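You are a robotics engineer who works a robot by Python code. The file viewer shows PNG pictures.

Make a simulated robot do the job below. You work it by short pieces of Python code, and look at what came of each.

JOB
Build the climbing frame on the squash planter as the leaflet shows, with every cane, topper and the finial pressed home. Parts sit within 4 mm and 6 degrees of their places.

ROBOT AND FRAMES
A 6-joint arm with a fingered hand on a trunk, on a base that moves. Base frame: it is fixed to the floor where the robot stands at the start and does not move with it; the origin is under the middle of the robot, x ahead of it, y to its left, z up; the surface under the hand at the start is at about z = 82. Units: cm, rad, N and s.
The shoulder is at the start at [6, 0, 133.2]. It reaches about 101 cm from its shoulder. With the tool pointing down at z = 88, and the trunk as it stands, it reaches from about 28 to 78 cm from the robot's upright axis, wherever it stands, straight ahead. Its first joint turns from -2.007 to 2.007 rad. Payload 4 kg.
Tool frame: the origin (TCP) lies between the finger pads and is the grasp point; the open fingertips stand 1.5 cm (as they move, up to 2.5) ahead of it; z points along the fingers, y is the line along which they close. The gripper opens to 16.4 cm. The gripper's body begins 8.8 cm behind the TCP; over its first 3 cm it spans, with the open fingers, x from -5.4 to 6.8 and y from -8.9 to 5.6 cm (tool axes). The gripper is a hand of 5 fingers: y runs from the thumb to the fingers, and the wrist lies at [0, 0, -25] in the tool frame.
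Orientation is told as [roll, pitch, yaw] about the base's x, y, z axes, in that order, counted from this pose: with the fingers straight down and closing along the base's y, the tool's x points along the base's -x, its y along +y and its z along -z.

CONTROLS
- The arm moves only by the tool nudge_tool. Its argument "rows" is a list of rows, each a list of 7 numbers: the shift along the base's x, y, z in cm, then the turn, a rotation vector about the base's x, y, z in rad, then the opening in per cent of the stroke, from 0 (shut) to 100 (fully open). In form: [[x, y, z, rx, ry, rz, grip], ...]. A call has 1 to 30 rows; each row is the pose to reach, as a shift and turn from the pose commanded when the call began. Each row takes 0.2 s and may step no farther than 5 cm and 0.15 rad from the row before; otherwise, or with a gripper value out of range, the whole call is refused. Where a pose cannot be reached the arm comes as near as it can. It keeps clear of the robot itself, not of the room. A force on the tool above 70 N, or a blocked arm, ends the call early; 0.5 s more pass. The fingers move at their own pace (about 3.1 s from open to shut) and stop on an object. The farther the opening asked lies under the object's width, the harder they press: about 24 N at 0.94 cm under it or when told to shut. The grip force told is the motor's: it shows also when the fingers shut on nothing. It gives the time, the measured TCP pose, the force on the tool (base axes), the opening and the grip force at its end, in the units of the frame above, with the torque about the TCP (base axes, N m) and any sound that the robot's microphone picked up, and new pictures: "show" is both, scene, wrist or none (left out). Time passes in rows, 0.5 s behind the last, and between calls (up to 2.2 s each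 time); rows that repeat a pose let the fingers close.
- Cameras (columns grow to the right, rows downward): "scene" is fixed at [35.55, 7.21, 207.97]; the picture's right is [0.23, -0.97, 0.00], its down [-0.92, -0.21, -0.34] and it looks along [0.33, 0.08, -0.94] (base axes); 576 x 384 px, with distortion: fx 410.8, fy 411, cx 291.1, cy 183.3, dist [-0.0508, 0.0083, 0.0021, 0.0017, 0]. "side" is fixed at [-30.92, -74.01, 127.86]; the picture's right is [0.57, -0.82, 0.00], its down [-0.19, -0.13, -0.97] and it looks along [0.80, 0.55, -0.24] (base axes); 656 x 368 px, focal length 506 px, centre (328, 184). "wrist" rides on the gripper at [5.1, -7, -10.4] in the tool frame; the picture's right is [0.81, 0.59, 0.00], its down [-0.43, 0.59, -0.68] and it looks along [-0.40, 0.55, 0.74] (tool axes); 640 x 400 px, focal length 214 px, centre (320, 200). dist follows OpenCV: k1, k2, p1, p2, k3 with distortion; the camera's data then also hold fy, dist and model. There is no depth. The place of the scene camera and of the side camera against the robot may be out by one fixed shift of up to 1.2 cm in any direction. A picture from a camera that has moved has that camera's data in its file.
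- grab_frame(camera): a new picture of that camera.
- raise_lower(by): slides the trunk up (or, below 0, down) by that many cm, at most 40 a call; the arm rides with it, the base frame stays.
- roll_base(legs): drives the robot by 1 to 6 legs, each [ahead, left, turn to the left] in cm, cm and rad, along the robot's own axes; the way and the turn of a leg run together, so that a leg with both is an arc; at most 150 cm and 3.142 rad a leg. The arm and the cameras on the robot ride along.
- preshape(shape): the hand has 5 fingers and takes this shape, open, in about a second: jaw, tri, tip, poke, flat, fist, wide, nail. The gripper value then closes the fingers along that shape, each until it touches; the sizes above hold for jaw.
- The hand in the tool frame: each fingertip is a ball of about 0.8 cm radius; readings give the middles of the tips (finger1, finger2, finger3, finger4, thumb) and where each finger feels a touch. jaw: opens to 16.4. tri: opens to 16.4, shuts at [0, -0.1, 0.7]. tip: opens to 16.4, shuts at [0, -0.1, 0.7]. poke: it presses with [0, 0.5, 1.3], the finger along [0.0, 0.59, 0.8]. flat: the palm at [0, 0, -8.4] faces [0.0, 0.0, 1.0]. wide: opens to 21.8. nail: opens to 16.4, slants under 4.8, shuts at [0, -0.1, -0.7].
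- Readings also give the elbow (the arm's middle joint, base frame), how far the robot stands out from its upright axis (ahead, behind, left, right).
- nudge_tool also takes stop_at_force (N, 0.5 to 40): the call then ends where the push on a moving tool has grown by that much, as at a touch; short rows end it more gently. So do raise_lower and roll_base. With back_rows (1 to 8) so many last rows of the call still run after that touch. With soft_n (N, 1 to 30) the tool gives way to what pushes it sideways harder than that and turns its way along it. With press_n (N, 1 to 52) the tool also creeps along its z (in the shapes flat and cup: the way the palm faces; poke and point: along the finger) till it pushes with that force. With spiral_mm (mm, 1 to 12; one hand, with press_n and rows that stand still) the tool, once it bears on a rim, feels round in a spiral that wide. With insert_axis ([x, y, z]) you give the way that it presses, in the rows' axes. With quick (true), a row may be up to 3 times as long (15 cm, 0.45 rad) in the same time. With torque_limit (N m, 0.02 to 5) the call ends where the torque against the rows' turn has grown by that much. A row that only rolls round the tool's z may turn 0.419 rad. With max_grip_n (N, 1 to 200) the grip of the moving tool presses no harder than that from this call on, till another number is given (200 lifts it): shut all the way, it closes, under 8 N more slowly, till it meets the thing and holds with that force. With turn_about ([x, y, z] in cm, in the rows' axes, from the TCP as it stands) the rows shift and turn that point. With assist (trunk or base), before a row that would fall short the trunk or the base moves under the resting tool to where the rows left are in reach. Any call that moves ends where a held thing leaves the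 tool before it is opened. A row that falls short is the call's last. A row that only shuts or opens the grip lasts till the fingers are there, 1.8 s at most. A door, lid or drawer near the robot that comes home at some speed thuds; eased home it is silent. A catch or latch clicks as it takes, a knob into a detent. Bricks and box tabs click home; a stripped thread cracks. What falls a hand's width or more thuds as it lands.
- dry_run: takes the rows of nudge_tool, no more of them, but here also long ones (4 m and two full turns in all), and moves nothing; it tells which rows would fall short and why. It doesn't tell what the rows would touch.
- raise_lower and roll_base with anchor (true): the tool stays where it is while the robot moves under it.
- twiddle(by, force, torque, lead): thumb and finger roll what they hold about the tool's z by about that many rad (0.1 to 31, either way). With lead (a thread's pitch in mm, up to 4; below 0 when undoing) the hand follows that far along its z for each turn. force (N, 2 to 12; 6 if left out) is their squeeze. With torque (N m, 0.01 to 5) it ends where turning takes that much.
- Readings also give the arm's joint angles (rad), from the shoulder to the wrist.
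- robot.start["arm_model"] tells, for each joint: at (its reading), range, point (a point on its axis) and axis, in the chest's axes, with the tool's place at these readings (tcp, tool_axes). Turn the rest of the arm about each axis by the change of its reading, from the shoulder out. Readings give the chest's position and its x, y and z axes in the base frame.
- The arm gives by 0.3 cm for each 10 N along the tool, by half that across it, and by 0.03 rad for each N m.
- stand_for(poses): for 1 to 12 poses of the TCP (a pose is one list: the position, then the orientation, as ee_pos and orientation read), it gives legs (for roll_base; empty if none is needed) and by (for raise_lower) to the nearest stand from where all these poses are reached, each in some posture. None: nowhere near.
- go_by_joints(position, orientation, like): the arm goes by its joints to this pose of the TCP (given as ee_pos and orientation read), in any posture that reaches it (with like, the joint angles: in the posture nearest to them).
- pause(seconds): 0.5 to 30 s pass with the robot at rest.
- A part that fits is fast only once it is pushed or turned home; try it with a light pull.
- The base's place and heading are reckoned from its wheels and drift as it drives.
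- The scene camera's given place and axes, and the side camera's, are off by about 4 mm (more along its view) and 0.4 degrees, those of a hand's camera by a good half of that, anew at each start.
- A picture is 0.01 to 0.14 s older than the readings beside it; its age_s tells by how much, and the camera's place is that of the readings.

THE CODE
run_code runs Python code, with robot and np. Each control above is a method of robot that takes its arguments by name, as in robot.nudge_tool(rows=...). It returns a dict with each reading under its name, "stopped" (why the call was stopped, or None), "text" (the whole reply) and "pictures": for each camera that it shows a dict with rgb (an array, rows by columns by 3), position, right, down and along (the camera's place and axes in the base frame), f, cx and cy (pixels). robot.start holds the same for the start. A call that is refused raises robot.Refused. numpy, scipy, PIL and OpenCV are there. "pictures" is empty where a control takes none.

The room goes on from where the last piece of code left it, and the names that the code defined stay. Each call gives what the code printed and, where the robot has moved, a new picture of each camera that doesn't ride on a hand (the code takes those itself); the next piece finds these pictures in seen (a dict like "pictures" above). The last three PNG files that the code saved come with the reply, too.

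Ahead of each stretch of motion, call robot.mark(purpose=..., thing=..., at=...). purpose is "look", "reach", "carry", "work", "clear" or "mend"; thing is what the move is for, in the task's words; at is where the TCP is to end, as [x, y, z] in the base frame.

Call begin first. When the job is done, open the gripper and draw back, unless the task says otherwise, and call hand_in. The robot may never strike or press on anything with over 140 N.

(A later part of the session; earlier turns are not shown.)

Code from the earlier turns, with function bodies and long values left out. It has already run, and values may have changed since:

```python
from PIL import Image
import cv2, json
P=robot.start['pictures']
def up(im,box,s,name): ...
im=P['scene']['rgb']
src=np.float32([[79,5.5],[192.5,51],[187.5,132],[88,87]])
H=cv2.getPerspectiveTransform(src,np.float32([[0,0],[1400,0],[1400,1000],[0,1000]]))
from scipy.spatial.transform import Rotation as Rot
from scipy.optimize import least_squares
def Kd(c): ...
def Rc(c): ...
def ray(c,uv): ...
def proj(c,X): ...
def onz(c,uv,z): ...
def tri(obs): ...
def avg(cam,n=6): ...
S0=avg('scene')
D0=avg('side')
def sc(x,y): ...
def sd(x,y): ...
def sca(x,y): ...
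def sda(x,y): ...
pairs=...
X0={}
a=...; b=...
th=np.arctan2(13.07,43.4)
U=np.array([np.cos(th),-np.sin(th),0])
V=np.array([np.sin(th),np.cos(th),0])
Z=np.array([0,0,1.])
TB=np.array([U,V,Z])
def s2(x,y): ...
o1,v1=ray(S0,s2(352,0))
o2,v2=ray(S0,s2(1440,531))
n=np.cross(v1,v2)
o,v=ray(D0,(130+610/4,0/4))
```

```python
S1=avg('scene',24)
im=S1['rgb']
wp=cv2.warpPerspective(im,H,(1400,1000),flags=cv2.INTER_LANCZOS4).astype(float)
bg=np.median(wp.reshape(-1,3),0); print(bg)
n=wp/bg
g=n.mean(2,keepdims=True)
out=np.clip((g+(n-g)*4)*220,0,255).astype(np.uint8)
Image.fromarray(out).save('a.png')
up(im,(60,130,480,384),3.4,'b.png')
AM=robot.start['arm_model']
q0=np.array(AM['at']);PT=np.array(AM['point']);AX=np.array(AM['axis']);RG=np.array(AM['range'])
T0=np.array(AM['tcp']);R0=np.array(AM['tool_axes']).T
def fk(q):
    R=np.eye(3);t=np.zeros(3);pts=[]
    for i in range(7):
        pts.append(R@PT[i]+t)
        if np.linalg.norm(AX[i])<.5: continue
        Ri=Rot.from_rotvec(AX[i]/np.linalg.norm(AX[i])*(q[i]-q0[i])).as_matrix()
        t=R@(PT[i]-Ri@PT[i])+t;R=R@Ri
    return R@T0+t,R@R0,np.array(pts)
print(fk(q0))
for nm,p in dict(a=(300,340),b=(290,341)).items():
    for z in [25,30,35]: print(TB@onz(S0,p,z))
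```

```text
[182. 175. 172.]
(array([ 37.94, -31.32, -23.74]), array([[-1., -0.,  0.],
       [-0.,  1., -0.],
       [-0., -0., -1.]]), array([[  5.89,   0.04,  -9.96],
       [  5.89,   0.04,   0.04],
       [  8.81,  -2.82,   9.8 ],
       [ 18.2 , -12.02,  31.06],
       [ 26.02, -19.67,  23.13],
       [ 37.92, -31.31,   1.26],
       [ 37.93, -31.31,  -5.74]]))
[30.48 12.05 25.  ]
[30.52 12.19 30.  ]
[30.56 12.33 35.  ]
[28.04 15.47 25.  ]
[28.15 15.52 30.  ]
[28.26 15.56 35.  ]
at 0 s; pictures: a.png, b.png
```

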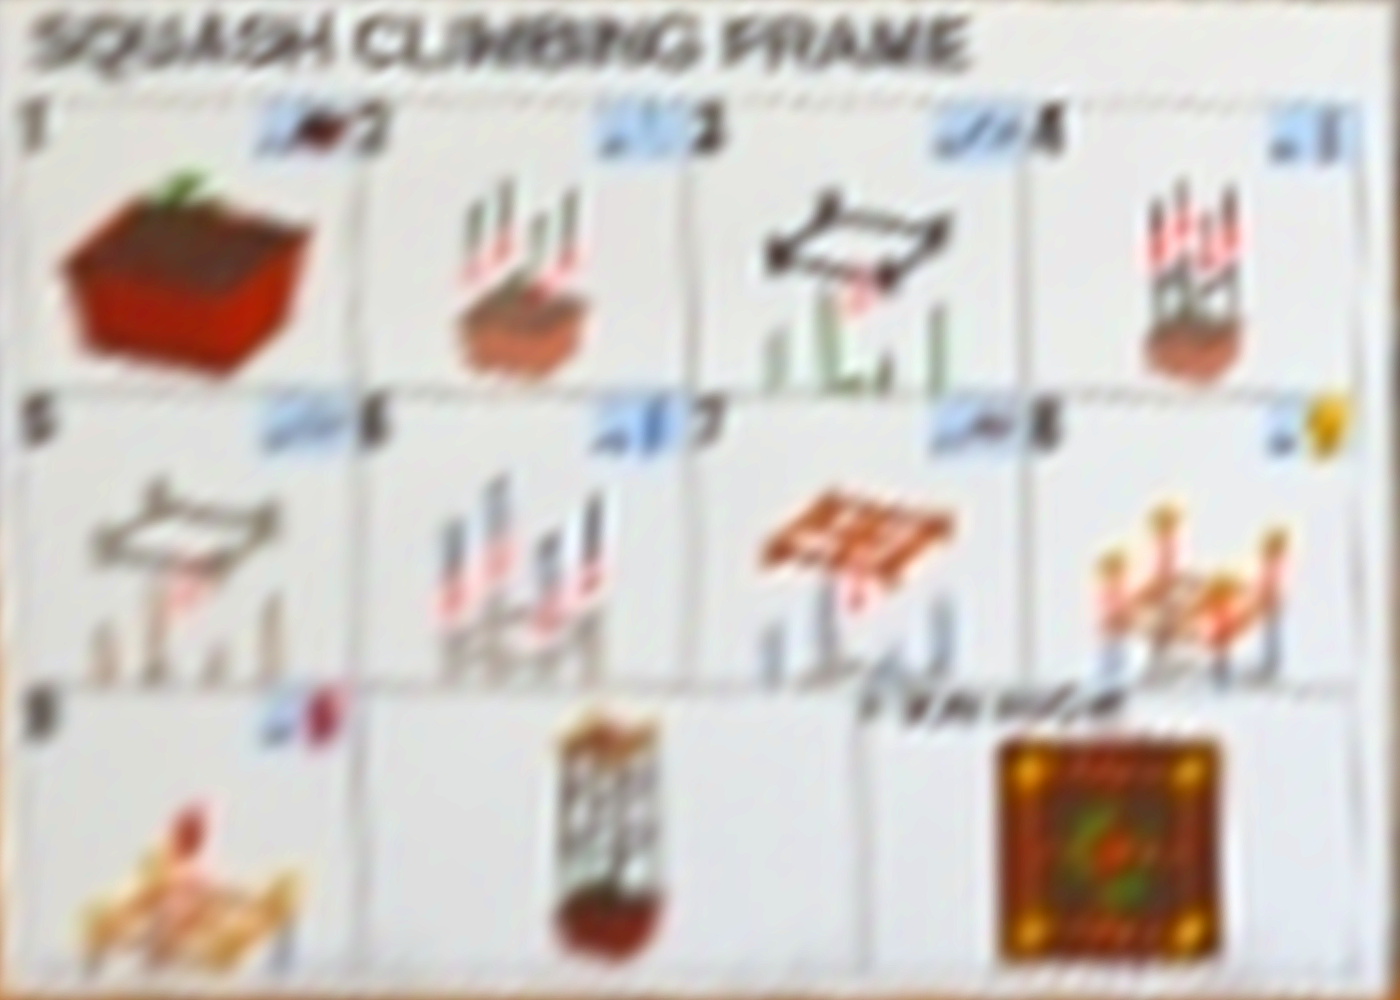

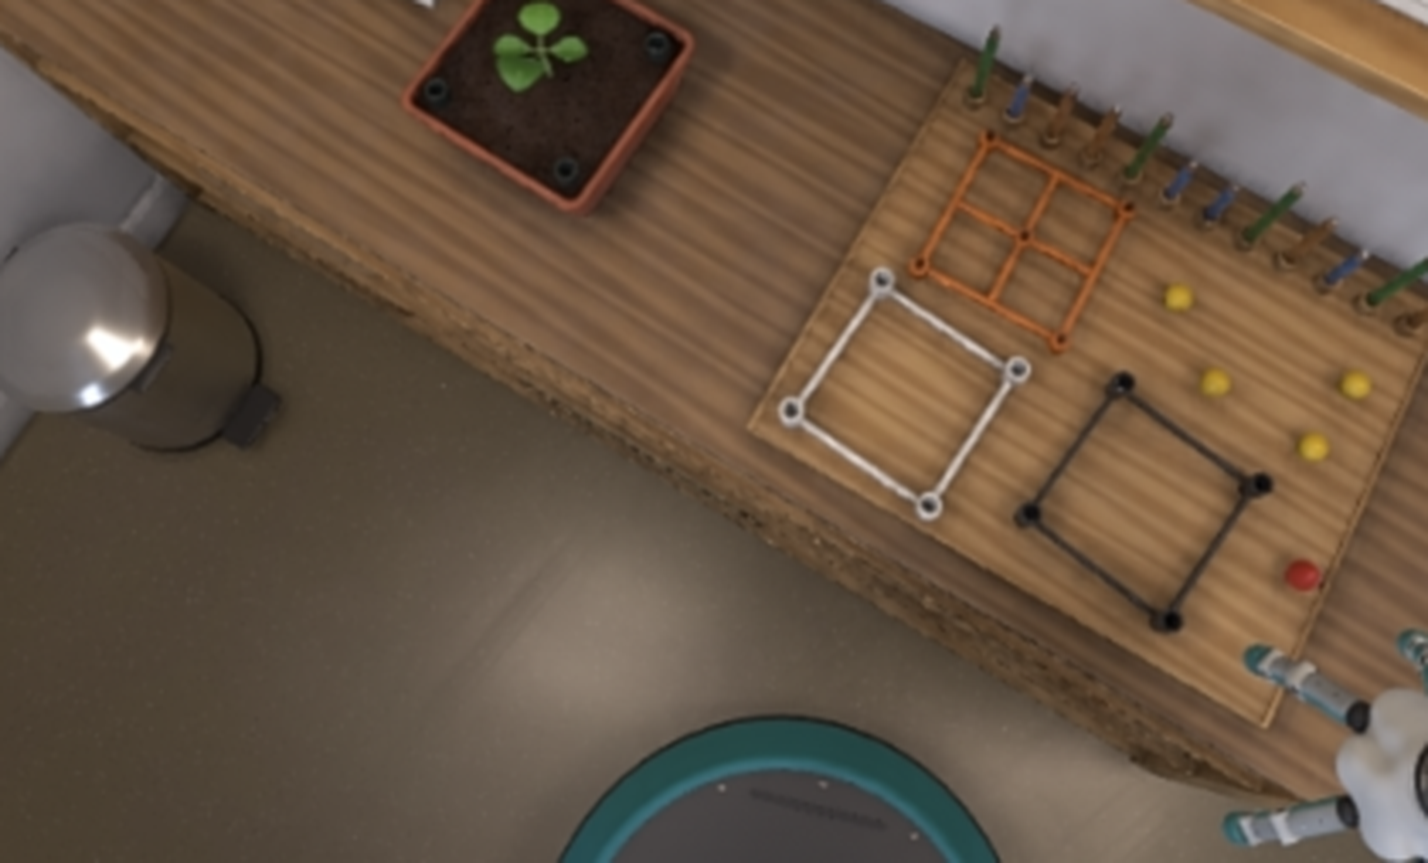

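```python
RD=np.diag([-1.,1,-1])
def Rz(a): return Rot.from_rotvec([0,0,a]).as_matrix()
def Ry(a): return Rot.from_rotvec([0,a,0]).as_matrix()
def Rx(a): return Rot.from_rotvec([a,0,0]).as_matrix()
rad=np.radians;deg=np.degrees
def RT(phi,al,psi=0):  # tilt, azimuth (deg, from table normal), roll -> base frame
    return Rz(rad(al)-th)@Ry(-rad(phi))@Rz(rad(psi))@RD
def B(u,v=None,z=None):
    return TB.T@np.array(u if v is None else [u,v,z],float)
def ik(p,R,chest,head,qi=None):
    Rb=Rz(head);pl=Rb.T@(p-chest);Rl=Rb.T@R
    idx=[0,1,3,4,5,6]
    def f(x):
        q=np.zeros(7);q[idx]=x;t,Rr,_=fk(q)
        return np.r_[t-pl,20*Rot.from_matrix(Rr@Rl.T).as_rotvec()]
    if qi is None:
        a=-np.arctan2(pl[1],pl[0]-6);qi=np.array([a,.8,0,1.4,0,.6,-3.12+a])
    x0=np.array(qi)[idx]
    r=least_squares(f,x0)
    q=np.zeros(7);q[idx]=r.x
    _,_,pts=fk(q)
    return q,np.linalg.norm(r.fun),pts@Rb.T+chest
tests={'g1':((87,28.3,95),30,-45,0),'n4':((87,-17,92.5),30,-45,0),'b1':((87,24.2,90.3),35,-45,0),'b4':((87,-8.7,90.3),35,-45,0),
'p1g':((73.7,69.5,104),30,10,0),'p3g':((58.7,55.7,104),30,10,0),'p1b':((73.7,69.5,131),35,0,0),'p2b':((73.2,55,131),35,0,0),'p3b':((58.7,55.7,131),35,10,0),
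'kring':((52.9,-1,84.5),0,-8,-90),'wring':((50.6,21.2,84.5),0,-4,-90),'grid':((69.2,17.8,84.5),0,0,-90),'gridT':((59,63,135),0,-2,-90),
'y3':((79,-14.5,84.5),50,-30,0),'y1':((78,3,84.5),50,-20,0),'yT':((73.7,69.5,136),50,0,0),'yT3':((58.7,55.7,136),50,20,0),'red':((61.3,-16.7,85),35,-40,0)}
for cz in [133,140]:
    ch=B(11.5,28,cz)
    print(cz)
    for k,(p,phi,al,psi) in tests.items():
        q,e,pts=ik(B(p),RT(phi,al,psi),ch,-th)
        print(k,q,round(e,2),'elbow',TB@pts[3],'wrist',TB@pts[5])
print(B(11.5,28,0))
```

```text
133
g1 [-0.15  1.1   0.    1.37 -0.91  0.53  0.13] 0.0 elbow [ 50.15  32.96 145.75] wrist [ 78.17  37.13 116.66]
n4 [ 0.54  1.43  0.    0.76 -0.28  0.46 -1.1 ] 0.0 elbow [ 47.86   9.89 134.27] wrist [ 78.16  -8.17 114.15]
b1 [-0.11  1.2   0.    1.36  1.9  -0.49 -2.72] 0.0 elbow [ 51.44  31.66 142.34] wrist [ 76.86  34.34 110.78]
b4 [ 0.42  1.32  0.    1.09 -0.93  0.26 -0.36] 0.0 elbow [ 49.45  13.71 138.11] wrist [ 76.87   1.43 110.78]
p1g [-0.73  0.86  0.    1.56 -0.79  0.38 -0.32] 0.0 elbow [ 39.14  47.5  153.23] wrist [ 61.4   67.33 125.66]
p3g [-0.72  0.51  0.    2.27  1.24 -0.28 -2.31] 0.0 elbow [ 32.77  41.6  162.  ] wrist [ 46.39  53.53 125.65]
p1b [-0.78  0.49  0.    1.45 -0.58  0.83 -0.48] 0.0 elbow [ 31.52  42.04 162.43] wrist [ 59.37  69.5  151.48]
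p2b [-0.58  0.23  0.    1.82 -0.55  0.64 -0.62] 0.0 elbow [ 27.22  34.47 166.53] wrist [ 58.87  55.   151.48]
p3b [-0.75 -0.1   0.    2.2  -0.59  0.59 -0.58] 0.0 elbow [ 17.5   28.21 168.52] wrist [ 44.59  53.21 151.48]
kring [ 0.69  1.03  0.    1.86 -0.    0.25 -0.54] 0.0 elbow [ 42.38   7.59 147.77] wrist [ 52.9   -1.01 109.5 ]
wring [ 0.2   0.96  0.    2.21 -0.01 -0.03 -0.13] 0.0 elbow [ 47.91  21.76 150.02] wrist [ 50.6   21.19 109.5 ]
grid [ 0.2   1.11  0.    1.63  3.14 -0.4  -3.34] 0.0 elbow [ 50.12  21.58 145.14] wrist [ 69.2  17.8 109.5]
gridT [-0.7   0.3   0.    1.51  0.    1.34 -5.55] 0.0 elbow [ 28.18  37.15 165.6 ] wrist [ 59.    62.99 160.  ]
y3 [ 0.63  1.39  0.    1.32 -0.19 -0.45 -1.47] 0.0 elbow [ 45.94   7.13 135.67] wrist [ 62.42  -4.93 100.57]
y1 [ 0.41  1.28  0.    1.67 -0.07 -0.68 -1.55] 0.0 elbow [ 49.4   14.16 139.5 ] wrist [ 60.01   9.55 100.57]
yT [-0.84  0.39  0.    1.58  2.17 -0.76 -3.28] 0.0 elbow [ 28.67  40.67 164.23] wrist [ 54.55  69.5  152.07]
yT3 [-0.73 -0.28  0.    2.35  2.23 -0.37 -3.58] 0.0 elbow [ 12.99  24.13 168.03] wrist [ 40.7   49.16 152.07]
red [ 0.82  1.17  0.    1.71 -0.21 -0.35 -1.47] 0.0 elbow [ 40.45   3.15 143.41] wrist [ 50.32  -7.49 105.48]
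140
g1 [-0.15  1.26  0.    1.26 -0.99  0.5   0.22] 0.0 elbow [ 51.75  33.2  147.24] wrist [ 78.17  37.13 116.66]
n4 [ 0.54  1.66  0.    0.49 -0.26  0.5  -1.12] 0.0 elbow [ 47.28  10.24 133.03] wrist [ 78.16  -8.17 114.15]
b1 [-0.11  1.37  0.    1.22  1.84 -0.48 -2.65] 0.0 elbow [ 52.54  31.77 143.19] wrist [ 76.86  34.34 110.78]
b4 [ 0.42  1.51  0.    0.91 -0.97  0.25 -0.32] 0.0 elbow [ 49.75  13.57 138.47] wrist [ 76.87   1.43 110.78]
p1g [-0.73  1.    0.    1.5   2.16 -0.32 -3.26] 0.0 elbow [ 41.09  49.24 155.81] wrist [ 61.39  67.33 125.65]
p3g [-0.72  0.71  0.    2.21  0.85 -0.35 -1.91] 0.0 elbow [ 36.87  45.2  164.24] wrist [ 46.39  53.53 125.65]
p1b [-0.78  0.56  0.    1.53 -0.67  0.71 -0.35] 0.0 elbow [ 32.94  43.45 167.97] wrist [ 59.37  69.5  151.48]
p2b [-0.58  0.32  0.    1.89  2.45 -0.51 -3.59] 0.0 elbow [ 29.65  36.05 172.37] wrist [ 58.86  55.01 151.48]
p3b [-0.75  0.01  0.    2.29 -0.81  0.44 -0.33] 0.0 elbow [ 20.41  30.89 175.28] wrist [ 44.59  53.21 151.48]
kring [ 0.69  1.22  0.    1.73 -0.    0.19 -0.54] 0.0 elbow [ 44.07   6.21 148.47] wrist [ 52.9   -1.01 109.5 ]
wring [ 0.2   1.17  0.    2.07 -0.   -0.1  -0.13] 0.0 elbow [ 50.72  21.18 150.11] wrist [ 50.6   21.19 109.5 ]
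grid [ 0.2   1.29  0.    1.49 -3.14 -0.36  2.95] 0.0 elbow [ 51.71  21.26 145.98] wrist [ 69.2  17.8 109.5]
gridT [-0.7   0.34  0.    1.62  0.    1.18 -5.55] 0.0 elbow [ 29.26  38.06 171.95] wrist [ 59.    62.99 160.  ]
y3 [ 0.63  1.59  0.    1.12 -0.2  -0.44 -1.46] 0.0 elbow [ 45.79   7.24 135.57] wrist [ 62.42  -4.93 100.57]
y1 [ 0.41  1.47  0.    1.49 -0.07 -0.7  -1.55] 0.0 elbow [ 49.94  13.92 139.67] wrist [ 60.01   9.55 100.57]
yT [-0.84  0.46  0.    1.66  2.03 -0.69 -3.09] 0.0 elbow [ 30.17  42.35 169.89] wrist [ 54.55  69.5  152.07]
yT3 [-0.74 -0.16  0.    2.44  1.66 -0.29 -2.97] 0.0 elbow [ 16.08  26.91 175.48] wrist [ 40.7   49.15 152.07]
red [ 0.82  1.35  0.    1.56 -0.19 -0.38 -1.49] 0.0 elbow [ 41.36   2.16 143.9 ] wrist [ 50.32  -7.49 105.48]
[19.09 23.49  0.  ]
at 0 s; pictures: none, as the robot has not moved
```

```python
def ik(p,R,chest,head,qi=None):
    Rb=Rz(head);pl=Rb.T@(p-chest);Rl=Rb.T@R
    idx=[0,1,3,4,5,6]
    def f(x):
        q=np.zeros(7);q[idx]=x;t,Rr,_=fk(q)
        return np.r_[t-pl,20*Rot.from_matrix(Rr@Rl.T).as_rotvec()]
    fresh=qi is None
    if fresh:
        a=-np.arctan2(pl[1],pl[0]-6);qi=np.array([a,.8,0,1.4,0,.6,-1.5])
    r=least_squares(f,np.array(qi)[idx])
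    q=np.zeros(7);q[idx]=r.x
    if fresh:
        if q[5]<0: q[5]*=-1;q[4]+=np.pi;q[6]+=np.pi
        q[4]=(q[4]+np.pi)%(2*np.pi)-np.pi;q[6]=(q[6]+np.pi)%(2*np.pi)-np.pi
    _,_,pts=fk(q)
    return q,np.linalg.norm(r.fun),pts@Rb.T+chest
tests['p1g']=((73.7,69.5,105),30,55,0);tests['p2g']=((73.2,55,105),30,10,0)
for cz in [112,120]:
    ch=B(10,24,cz)
    print(cz)
    for k,(p,phi,al,psi) in tests.items():
        q,e,pts=ik(B(p),RT(phi,al,psi),ch,0)
        print(k,q,round(e,2),'elbow',TB@pts[3],'wrist',TB@pts[5])
for k,(a,b) in {'far':(sca(892,810),sda(755,530)),'right':(sca(945,866),sda(800,578)),'left':(sca(838,862),sda(612,490)),'near':(sca(855,905),sda(675,505)),'stem':(sca(895,866),sda(725,575))}.items():
    X,e=tri([(S0,a),(D0,b)]);print(k,TB@X,e)
```

```text
112
g1 [ 0.11  0.77  0.    1.36 -0.61  0.79 -0.22] 0.0 elbow [ 42.42  30.63 134.79] wrist [ 78.17  37.13 116.66]
n4 [ 0.79  1.04  0.    0.93 -0.23  0.67 -1.14] 0.0 elbow [ 44.14  10.28 126.45] wrist [ 78.16  -8.17 114.15]
b1 [ 0.15  0.81  0.    1.45 -0.84  0.66 -0.02] 0.0 elbow [ 43.57  29.67 133.56] wrist [ 76.87  34.34 110.78]
b4 [ 0.67  0.92  0.    1.26 -0.54  0.46 -0.73] 0.0 elbow [ 43.83  14.54 130.43] wrist [ 76.86   1.43 110.78]
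p1g [-0.29  0.58  0.    1.41  0.3   0.68 -2.14] 0.0 elbow [ 34.36  38.1  139.53] wrist [ 66.53  59.26 126.65]
p3g [-0.44  0.08  0.    2.13 -0.55  0.54 -0.59] 0.0 elbow [ 20.68  30.34 146.86] wrist [ 46.4   53.53 125.65]
p1b [-0.49  0.61  0.    0.74 -0.43  1.35 -0.79] 0.0 elbow [ 32.08  42.22 138.81] wrist [ 59.37  69.5  151.48]
p2b [-0.3   0.24  0.    1.28 -0.36  1.13 -0.9 ] 0.0 elbow [ 25.6   32.51 145.42] wrist [ 58.87  55.   151.48]
p3b [-0.47 -0.12  0.    1.69 -0.37  1.07 -0.89] 0.0 elbow [ 15.24  25.42 147.52] wrist [ 44.58  53.21 151.48]
kring [ 0.91  0.5   0.    2.06 -0.    0.58 -0.48] 0.0 elbow [ 32.17  13.85 141.1 ] wrist [ 52.9   -1.01 109.5 ]
wring [ 0.42  0.31  0.    2.39 -0.    0.44 -0.06] 0.0 elbow [ 30.04  23.87 144.41] wrist [ 50.6   21.19 109.5 ]
grid [ 0.44  0.66  0.    1.77 -0.    0.71 -0.15] 0.0 elbow [ 40.09  22.11 137.48] wrist [ 69.2   17.79 109.5 ]
gridT [-0.42  0.55  0.    0.6   0.    1.99  0.74] 0.0 elbow [ 32.17  39.97 140.02] wrist [ 59.01  62.99 160.  ]
y3 [0.87 0.88 0.   1.65 2.98 0.27 1.69] 0.0 elbow [ 40.43   9.47 131.53] wrist [ 62.43  -4.92 100.58]
y1 [0.64 0.74 0.   1.97 3.14 0.44 1.57] 0.0 elbow [ 40.61  16.62 135.54] wrist [ 60.02   9.55 100.58]
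yT [-0.55  0.46  0.    0.95 -0.67  1.16 -0.63] 0.0 elbow [ 28.42  40.15 141.84] wrist [ 54.55  69.5  152.08]
yT3 [-0.46 -0.28  0.    1.82 -0.42  0.81 -1.  ] 0.0 elbow [ 11.23  21.68 147.02] wrist [ 40.71  49.15 152.07]
red [1.06 0.63 0.   1.97 2.67 0.08 1.99] 0.0 elbow [ 32.94   9.14 138.2 ] wrist [ 50.33  -7.48 105.48]
p2g [-0.25  0.36  0.    1.75 -0.34  0.57 -0.97] 0.0 elbow [ 29.28  33.93 143.75] wrist [ 60.9   52.83 126.65]
120
g1 [ 0.11  0.89  0.    1.37 -0.7   0.69 -0.1 ] 0.0 elbow [ 44.97  31.1  139.26] wrist [ 78.17  37.13 116.66]
n4 [ 0.79  1.16  0.    0.92 -0.27  0.57 -1.09] 0.0 elbow [ 45.46   9.57 130.43] wrist [ 78.16  -8.17 114.15]
b1 [ 0.15  0.96  0.    1.42 -0.96  0.59  0.13] 0.0 elbow [ 46.36  30.06 137.24] wrist [ 76.87  34.34 110.78]
b4 [ 0.67  1.06  0.    1.22 -0.68  0.37 -0.58] 0.0 elbow [ 45.93  13.71 134.05] wrist [ 76.86   1.43 110.78]
p1g [-0.29  0.67  0.    1.48  0.37  0.53 -2.22] 0.0 elbow [ 36.41  39.45 145.33] wrist [ 66.53  59.26 126.65]
p3g [-0.44  0.23  0.    2.19 -0.81  0.37 -0.3 ] 0.0 elbow [ 24.42  33.73 153.48] wrist [ 46.4   53.53 125.66]
p1b [-0.49  0.54  0.    1.05 -0.46  1.14 -0.68] 0.0 elbow [ 30.73  40.88 148.36] wrist [ 59.37  69.5  151.48]
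p2b [-0.3   0.23  0.    1.49 -0.41  0.94 -0.81] 0.0 elbow [ 25.26  32.29 153.56] wrist [ 58.87  55.   151.48]
p3b [-0.47 -0.12  0.    1.89 -0.42  0.89 -0.8 ] 0.0 elbow [ 15.25  25.42 155.52] wrist [ 44.58  53.21 151.48]
kring [ 0.91  0.69  0.    2.02 -0.    0.43 -0.48] 0.0 elbow [ 36.38  10.83 144.66] wrist [ 52.9   -1.01 109.5 ]
wring [ 0.42  0.56  0.    2.35 -0.    0.24 -0.06] 0.0 elbow [ 37.45  22.9  147.88] wrist [ 50.6   21.19 109.5 ]
grid [ 0.44  0.83  0.    1.73 -0.    0.58 -0.15] 0.0 elbow [ 43.91  21.55 141.05] wrist [ 69.2   17.79 109.5 ]
gridT [-0.42  0.41  0.    1.03  0.    1.7   0.74] 0.0 elbow [ 28.98  37.23 150.84] wrist [ 59.01  62.99 160.  ]
y3 [0.87 1.06 0.   1.57 3.02 0.36 1.65] 0.0 elbow [ 42.96   7.82 133.86] wrist [ 62.43  -4.92 100.58]
y1 [0.64 0.94 0.   1.88 3.14 0.55 1.57] 0.0 elbow [ 44.54  15.19 137.7 ] wrist [ 60.02   9.55 100.58]
yT [-0.55  0.42  0.    1.21 -0.75  0.99 -0.47] 0.0 elbow [ 27.56  39.19 150.63] wrist [ 54.55  69.5  152.08]
yT3 [-0.46 -0.28  0.    2.02 -0.52  0.64 -0.87] 0.0 elbow [ 11.07  21.54 154.98] wrist [ 40.71  49.15 152.07]
red [1.06 0.83 0.   1.91 2.96 0.21 1.69] 0.0 elbow [ 36.24   5.98 141.11] wrist [ 50.33  -7.48 105.48]
p2g [-0.25  0.47  0.    1.81 -0.46  0.41 -0.83] 0.0 elbow [ 32.24  35.71 149.77] wrist [ 60.9   52.83 126.65]
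far [68.29 63.91 97.54] [0.66 0.66]
right [67.68 60.24 96.39] [0.35 0.35]
left [63.45 63.98 99.58] [1.19 1.19]
near [63.23 61.62 99.25] [0.08 0.08]
stem [66.22 62.52 96.36] [0.59 0.59]
at 0 s; pictures: none, as the robot has not moved
```

```python
last=robot.start
def show(r,keys=('stopped','t','ee_pos','orientation','contact_force','ft_torque','grip_width','gripper_force')):
    print({k:r.get(k) for k in keys})
robot.mark(purpose='reach',thing='green cane',at=[54.6,-11.5,109.3])
r=robot.roll_base(legs=[[16.4,20.0,0]]);print(r['text'])
r=robot.raise_lower(by=-14,anchor=True);print(r['text'])
r=robot.preshape(shape='tri');print(r['text'])
last=r
S1=avg('scene');D1=avg('side');W1=avg('wrist')
up(W1['rgb'],(0,0,640,400),2.2,'a.png')
up(D1['rgb'],(300,0,600,300),4,'b.png')
```

```text
t: 2.3
ee_pos: [54.61, -11.35, 109.27]
orientation: [0.0, 0.002, -0.001]
contact_force: [-0.3, -0.3, 0.4]
ft_torque: [-0.05, 0.03, 0.01]
grip_width: 16.42
gripper_force: 0.1
shape: jaw
fingertips: [[8.53, -2.85, 0.69], [5.35, 7.24, 0.71], [-5.33, 7.23, 0.71], [-8.46, -2.78, 0.77], [0.03, -9.05, 0.73]]
joint angles: [0.773, 0.398, 0.0, 2.093, -0.002, 0.651, -2.344]
elbow: [34.58, 8.13, 164.27]
trunk travel left (down, up): [-86.0, 13.0]
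robot x, y, heading: [16.57, 20.1, -0.001]
stands out: [47.8, 34.1, 30.8, 41.2]
chest position: [16.59, 19.94, 133.15]
chest axes: [[1.0, -0.0006, -0.0012], [0.0006, 1.0, 0.0], [0.0012, 0.0, 1.0]]
t: 5.0
ee_pos: [54.58, -11.33, 109.37]
orientation: [0.0, 0.002, -0.001]
contact_force: [0.0, -0.8, 0.0]
ft_torque: [0.0, -0.06, -0.04]
grip_width: 16.42
gripper_force: 0.1
shape: jaw
fingertips: [[8.53, -2.85, 0.69], [5.35, 7.24, 0.71], [-5.33, 7.23, 0.71], [-8.46, -2.78, 0.77], [0.03, -9.05, 0.73]]
joint angles: [0.773, 0.145, 0.0, 2.011, 0.0, 0.988, -2.344]
elbow: [29.01, 13.62, 153.37]
trunk travel left (down, up): [-72.0, 27.0]
robot x, y, heading: [16.57, 20.1, -0.001]
stands out: [47.8, 34.1, 30.8, 41.2]
chest position: [16.63, 19.89, 119.13]
chest axes: [[1.0, -0.0006, -0.0007], [0.0006, 1.0, 0.0001], [0.0007, -0.0001, 1.0]]
t: 5.9
ee_pos: [54.58, -11.31, 109.35]
orientation: [0.0, 0.002, -0.001]
contact_force: [0.6, 0.3, -0.3]
ft_torque: [0.0, 0.05, -0.02]
grip_width: 16.42
gripper_force: 0.1
shape: tri
fingertips: [[10.92, -3.5, -0.84], [5.35, 7.24, 0.71], [-5.33, 7.23, 0.71], [-10.91, -3.5, -0.75], [0.03, -9.05, 0.73]]
joint angles: [0.773, 0.147, 0.0, 2.011, 0.0, 0.986, -2.344]
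elbow: [29.01, 13.62, 153.37]
trunk travel left (down, up): [-72.0, 27.0]
robot x, y, heading: [16.57, 20.1, -0.001]
stands out: [50.4, 34.1, 30.8, 41.2]
chest position: [16.63, 19.88, 119.14]
chest axes: [[1.0, -0.0006, -0.0007], [0.0006, 1.0, 0.0001], [0.0007, -0.0001, 1.0]]
at 6 s; pictures: scene, side, a.png, b.png
```

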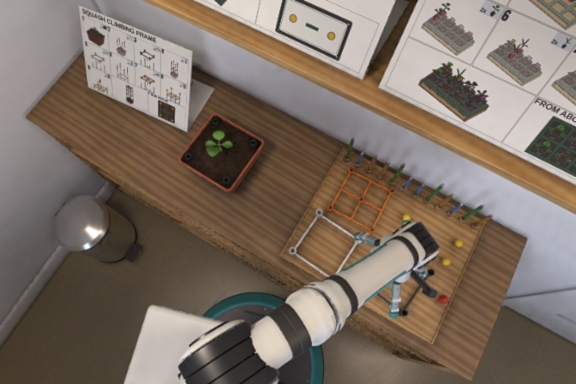

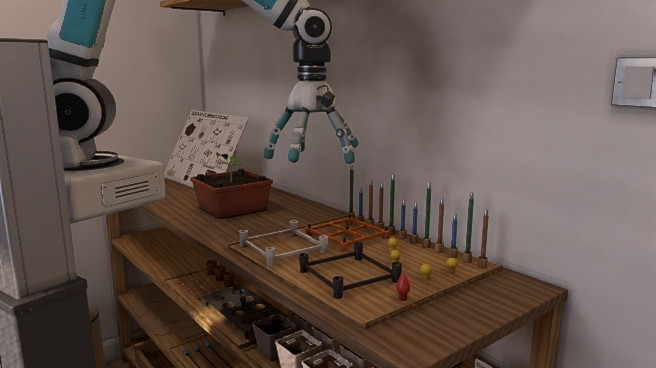

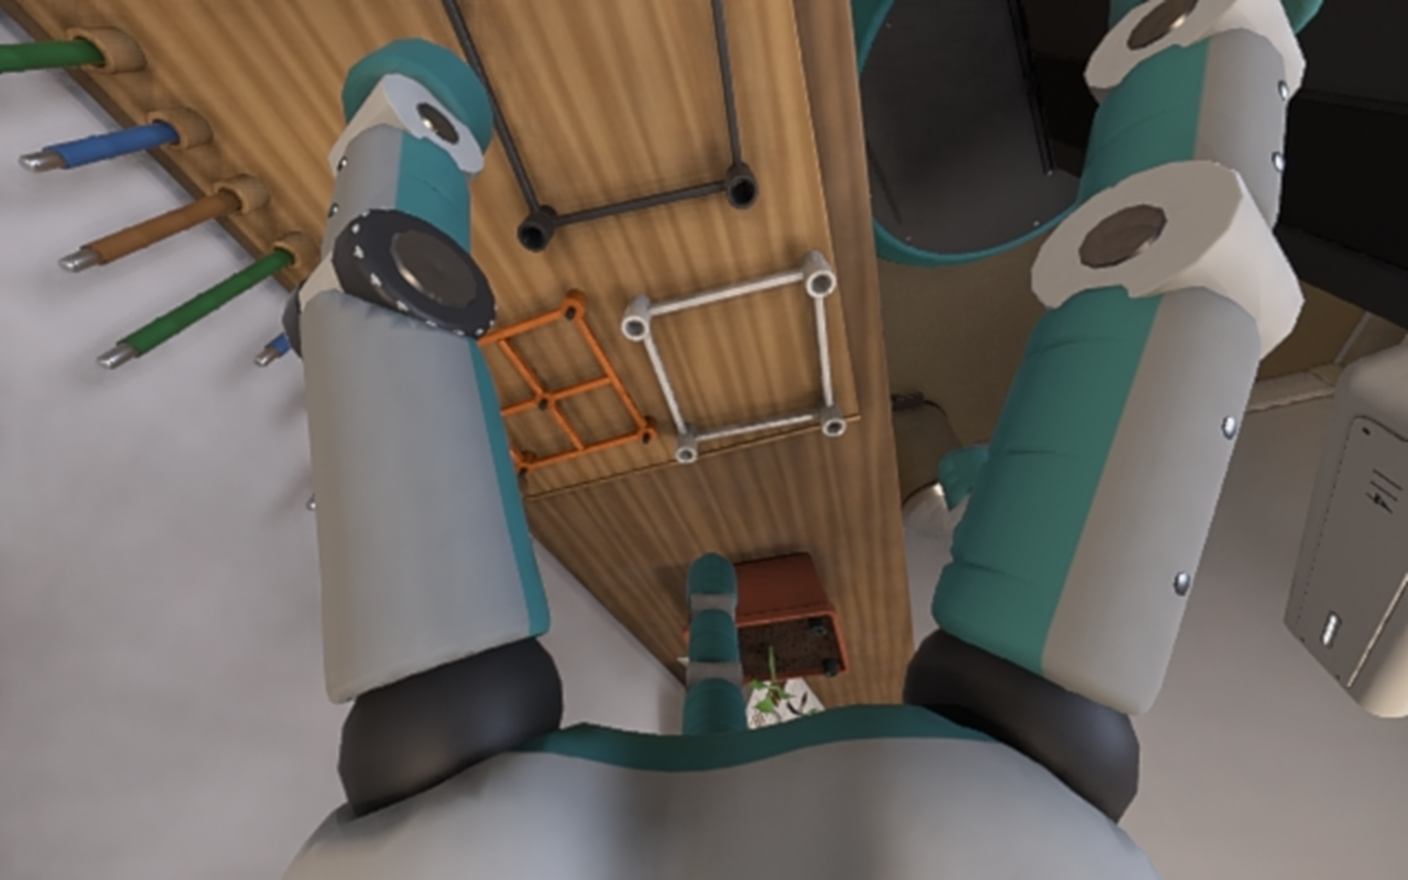

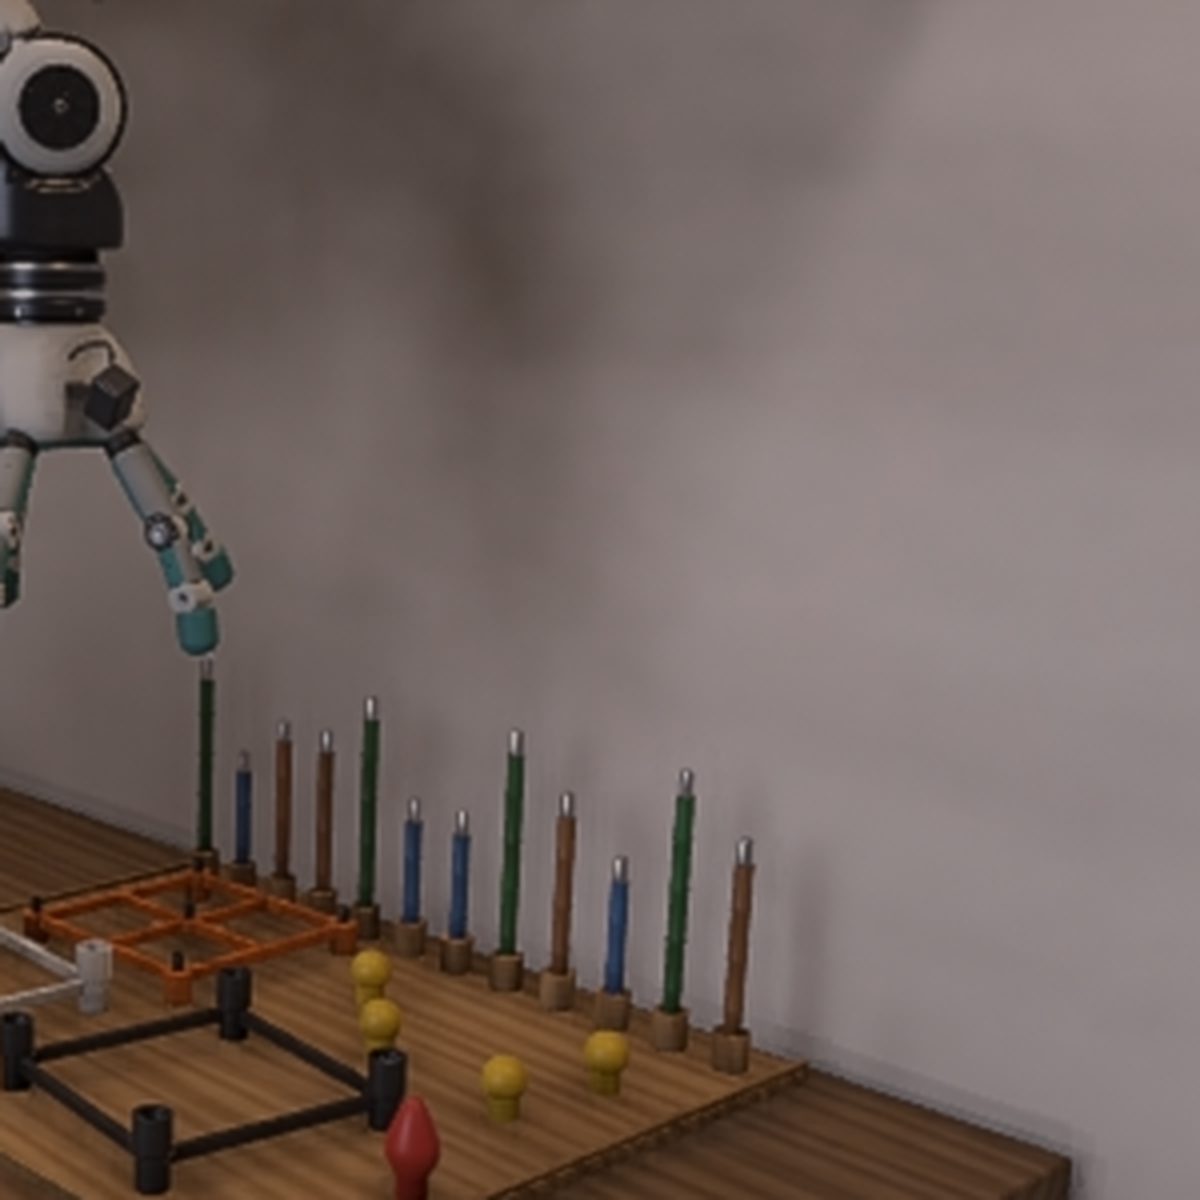

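```python
def Rof(r):
    return Rot.from_euler('xyz',r['orientation']).as_matrix()@RD
def pose(r=None):
    r=r or last
    return np.array(r['ee_pos'],float),Rof(r)
def tp(r=None): return TB@pose(r)[0]
ST={'ang':np.array([0.,deg(th),0.]),'g':100.}
def pct(w): return float(np.clip(w/16.42*100,0,100))
def plan(wps,vmax=4.2,wmax=0.13,blend=4.,acc=2.0,endslow=True):
    # wps: list of (uvz, (phi,al,psi) or None, grip% or None[, speed]) ; starts from present state
    cur=np.r_[tp(),ST['ang'],ST['g']];K=[cur];sp=[]
    for w in wps:
        k=K[-1].copy();k[:3]=w[0]
        if w[1] is not None:k[3:6]=w[1]
        if w[2] is not None:k[6]=w[2]
        K.append(k);sp.append(w[3] if len(w)>3 else vmax)
    K=np.array(K);pts=[K[0]];vs=[sp[0]]
    L=[max(np.linalg.norm(K[i+1,:3]-K[i,:3]),1e-3) for i in range(len(K)-1)]
    a=K[0]
    for i in range(1,len(K)):
        if i<len(K)-1:
            b=min(blend,L[i-1]*.45,L[i]*.45)
            e=K[i]+(K[i-1]-K[i])*b/L[i-1];f=K[i]+(K[i+1]-K[i])*b/L[i]
        else: e=K[i]
        for s in np.linspace(0,1,61)[1:]: pts.append(a+(e-a)*s);vs.append(sp[i-1])
        if i<len(K)-1:
            for s in np.linspace(0,1,21)[1:]: pts.append((1-s)**2*e+2*s*(1-s)*K[i]+s*s*f);vs.append(sp[i-1]*(1-s)+sp[i]*s)
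            a=f
    pts=np.array(pts);Rs=Rot.from_matrix(np.array([RT(*p[3:6]) for p in pts]))
    dp=np.linalg.norm(np.diff(pts[:,:3],axis=0),axis=1);da=(Rs[1:]*Rs[:-1].inv()).magnitude()
    ds=np.maximum(np.maximum(dp,da/wmax*vmax),1e-6)
    v=np.array(vs,float)
    v[0]=min(v[0],.8);v[-1]=min(v[-1],.6)
    for i in range(1,len(v)): v[i]=min(v[i],np.sqrt(v[i-1]**2+2*acc*ds[i-1]))
    for i in range(len(v)-2,-1,-1): v[i]=min(v[i],np.sqrt(v[i+1]**2+2*acc*.7*ds[i]))
    t=np.r_[0,np.cumsum(ds/((v[1:]+v[:-1])/2))]
    n=max(1,int(np.ceil(t[-1])))
    tt=np.linspace(0,t[-1],n+1)[1:]
    return np.array([np.interp(tt,t,pts[:,j]) for j in range(7)]).T
def torows(S):
    p0,Rm=pose();Rn=RT(*ST['ang'])
    err=Rot.from_matrix(Rn@Rm.T).as_rotvec()
    rows=[]
    for i,s in enumerate(S):
        w=min(1,(i+1)/min(len(S),4))
        Rt=RT(*s[3:6])@Rn.T@Rot.from_rotvec(err*w).as_matrix()
        rows.append([float(x) for x in np.r_[B(s[:3])-p0,Rot.from_matrix(Rt).as_rotvec(),s[6]]])
    return rows
def simq(S,verbose=False):
    q=np.array(last['joint angles']);ch=np.array(last['chest position']);Q=[q];W=[]
    for s in S:
        q,e,pts=ik(B(s[:3]),RT(*s[3:6]),ch,last['robot x, y, heading'][2],q);Q.append(q);W.append((e,TB@pts[3],TB@pts[5]))
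    Q=np.array(Q)
    info=dict(n=len(S),maxdq=np.abs(np.diff(Q,axis=0)).max(0),lim=np.minimum(Q-RG[:,0],RG[:,1]-Q).min(0),j6=(Q[:,5].min().round(2),Q[:,5].max().round(2)),err=round(max(w[0] for w in W),2),qend=Q[-1])
    return info,Q,W
def go(wps,dry=False,**kw):
    global last
    pk={k:kw.pop(k) for k in list(kw) if k in('vmax','wmax','blend','acc')}
    S=plan(wps,**pk)
    if dry:
        print(simq(S)[0]);print(robot.dry_run(rows=torows(S)[:30])['text']);return S
    assert len(S)<=30,len(S)
    r=robot.nudge_tool(rows=torows(S),**kw);last=r
    if not r['stopped']: ST['ang']=S[-1,3:6].copy()
    ST['g']=S[-1,6]
    rep(r,S[-1,:3]);return r
def rep(r,tgt=None):
    e=deg(Rot.from_matrix(Rof(r)@RT(*ST['ang']).T).as_rotvec())
    print('t',r['t'],'uvz',tp(r),'' if tgt is None else 'err %s'%(tp(r)-tgt),'rot err',e,'F',TB@np.array(r['contact_force']),'T',TB@np.array(r['ft_torque']),'w',r['grip_width'],'gf',r['gripper_force'],'STOP:'+str(r['stopped']) if r['stopped'] else '')
    for l in r['text'].split('\n'):
        if not l.startswith(('t:','ee_pos','orientation','contact_force','ft_torque','grip_width','gripper_force','shape','fingertips','joint angles','elbow','trunk','robot x','stands','chest')): print('   ',l)
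def zt(ang): return TB@RT(*ang)[:,2]
AC=(30,-47,0)
g=np.array([87,28.35,96.])
pre=g-7*zt(AC)
wps=[(pre,AC,pct(5))]
S=go(wps,dry=True)
robot.mark(purpose='reach',thing='green cane',at=list(B(pre)))
R1=last
r=go(wps);print(r['fingertips'],r['joint angles'],r['chest position'])
S2=avg('scene');D2=avg('side');W2=avg('wrist');R2=r
up(W2['rgb'],(0,0,640,400),2.2,'a.png')
up(D2['rgb'],(270,70,430,230),7,'b.png')
```

```text
{'n': 12, 'maxdq': array([0.08, 0.09, 0.  , 0.12, 0.14, 0.07, 0.29]), 'lim': array([1.18, 0.46, 0.  , 0.55, 2.22, 0.43, 0.66]), 'j6': (np.float64(0.6), np.float64(0.99)), 'err': np.float64(0.0), 'qend': array([ 0.06,  0.72,  0.  ,  1.44, -0.64,  0.81, -0.1 ])}
every row is in reach
fingertips at the last pose, as now bent (base frame): [[82.4, 12.4, 97.3], [94.5, 12.2, 98.8], [98.6, 3.9, 104.1], [90.7, -4.5, 108.2], [82.0, 0.8, 101.5]]
t 9.5 uvz [ 84.61  30.65 102.07] err [-0.01 -0.26  0.01] rot err [-0.02 -0.01  0.28] F [ 1.33  0.09 -0.3 ] T [-0.02  0.02 -0.01] w 4.89 gf 0.2 
    joints allow a turn about the tool's z of: [2.967, -2.793]
[[11.2, -3.59, -0.97], [1.93, 2.71, 0.66], [-1.98, 2.65, 0.73], [-11.32, -3.68, -1.13], [0.02, -3.42, 0.68]] [0.061, 0.714, 0.0, 1.452, -0.646, 0.805, -0.106] [16.71, 19.97, 119.02]
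at 9 s; pictures: scene, side, a.png, b.png
```

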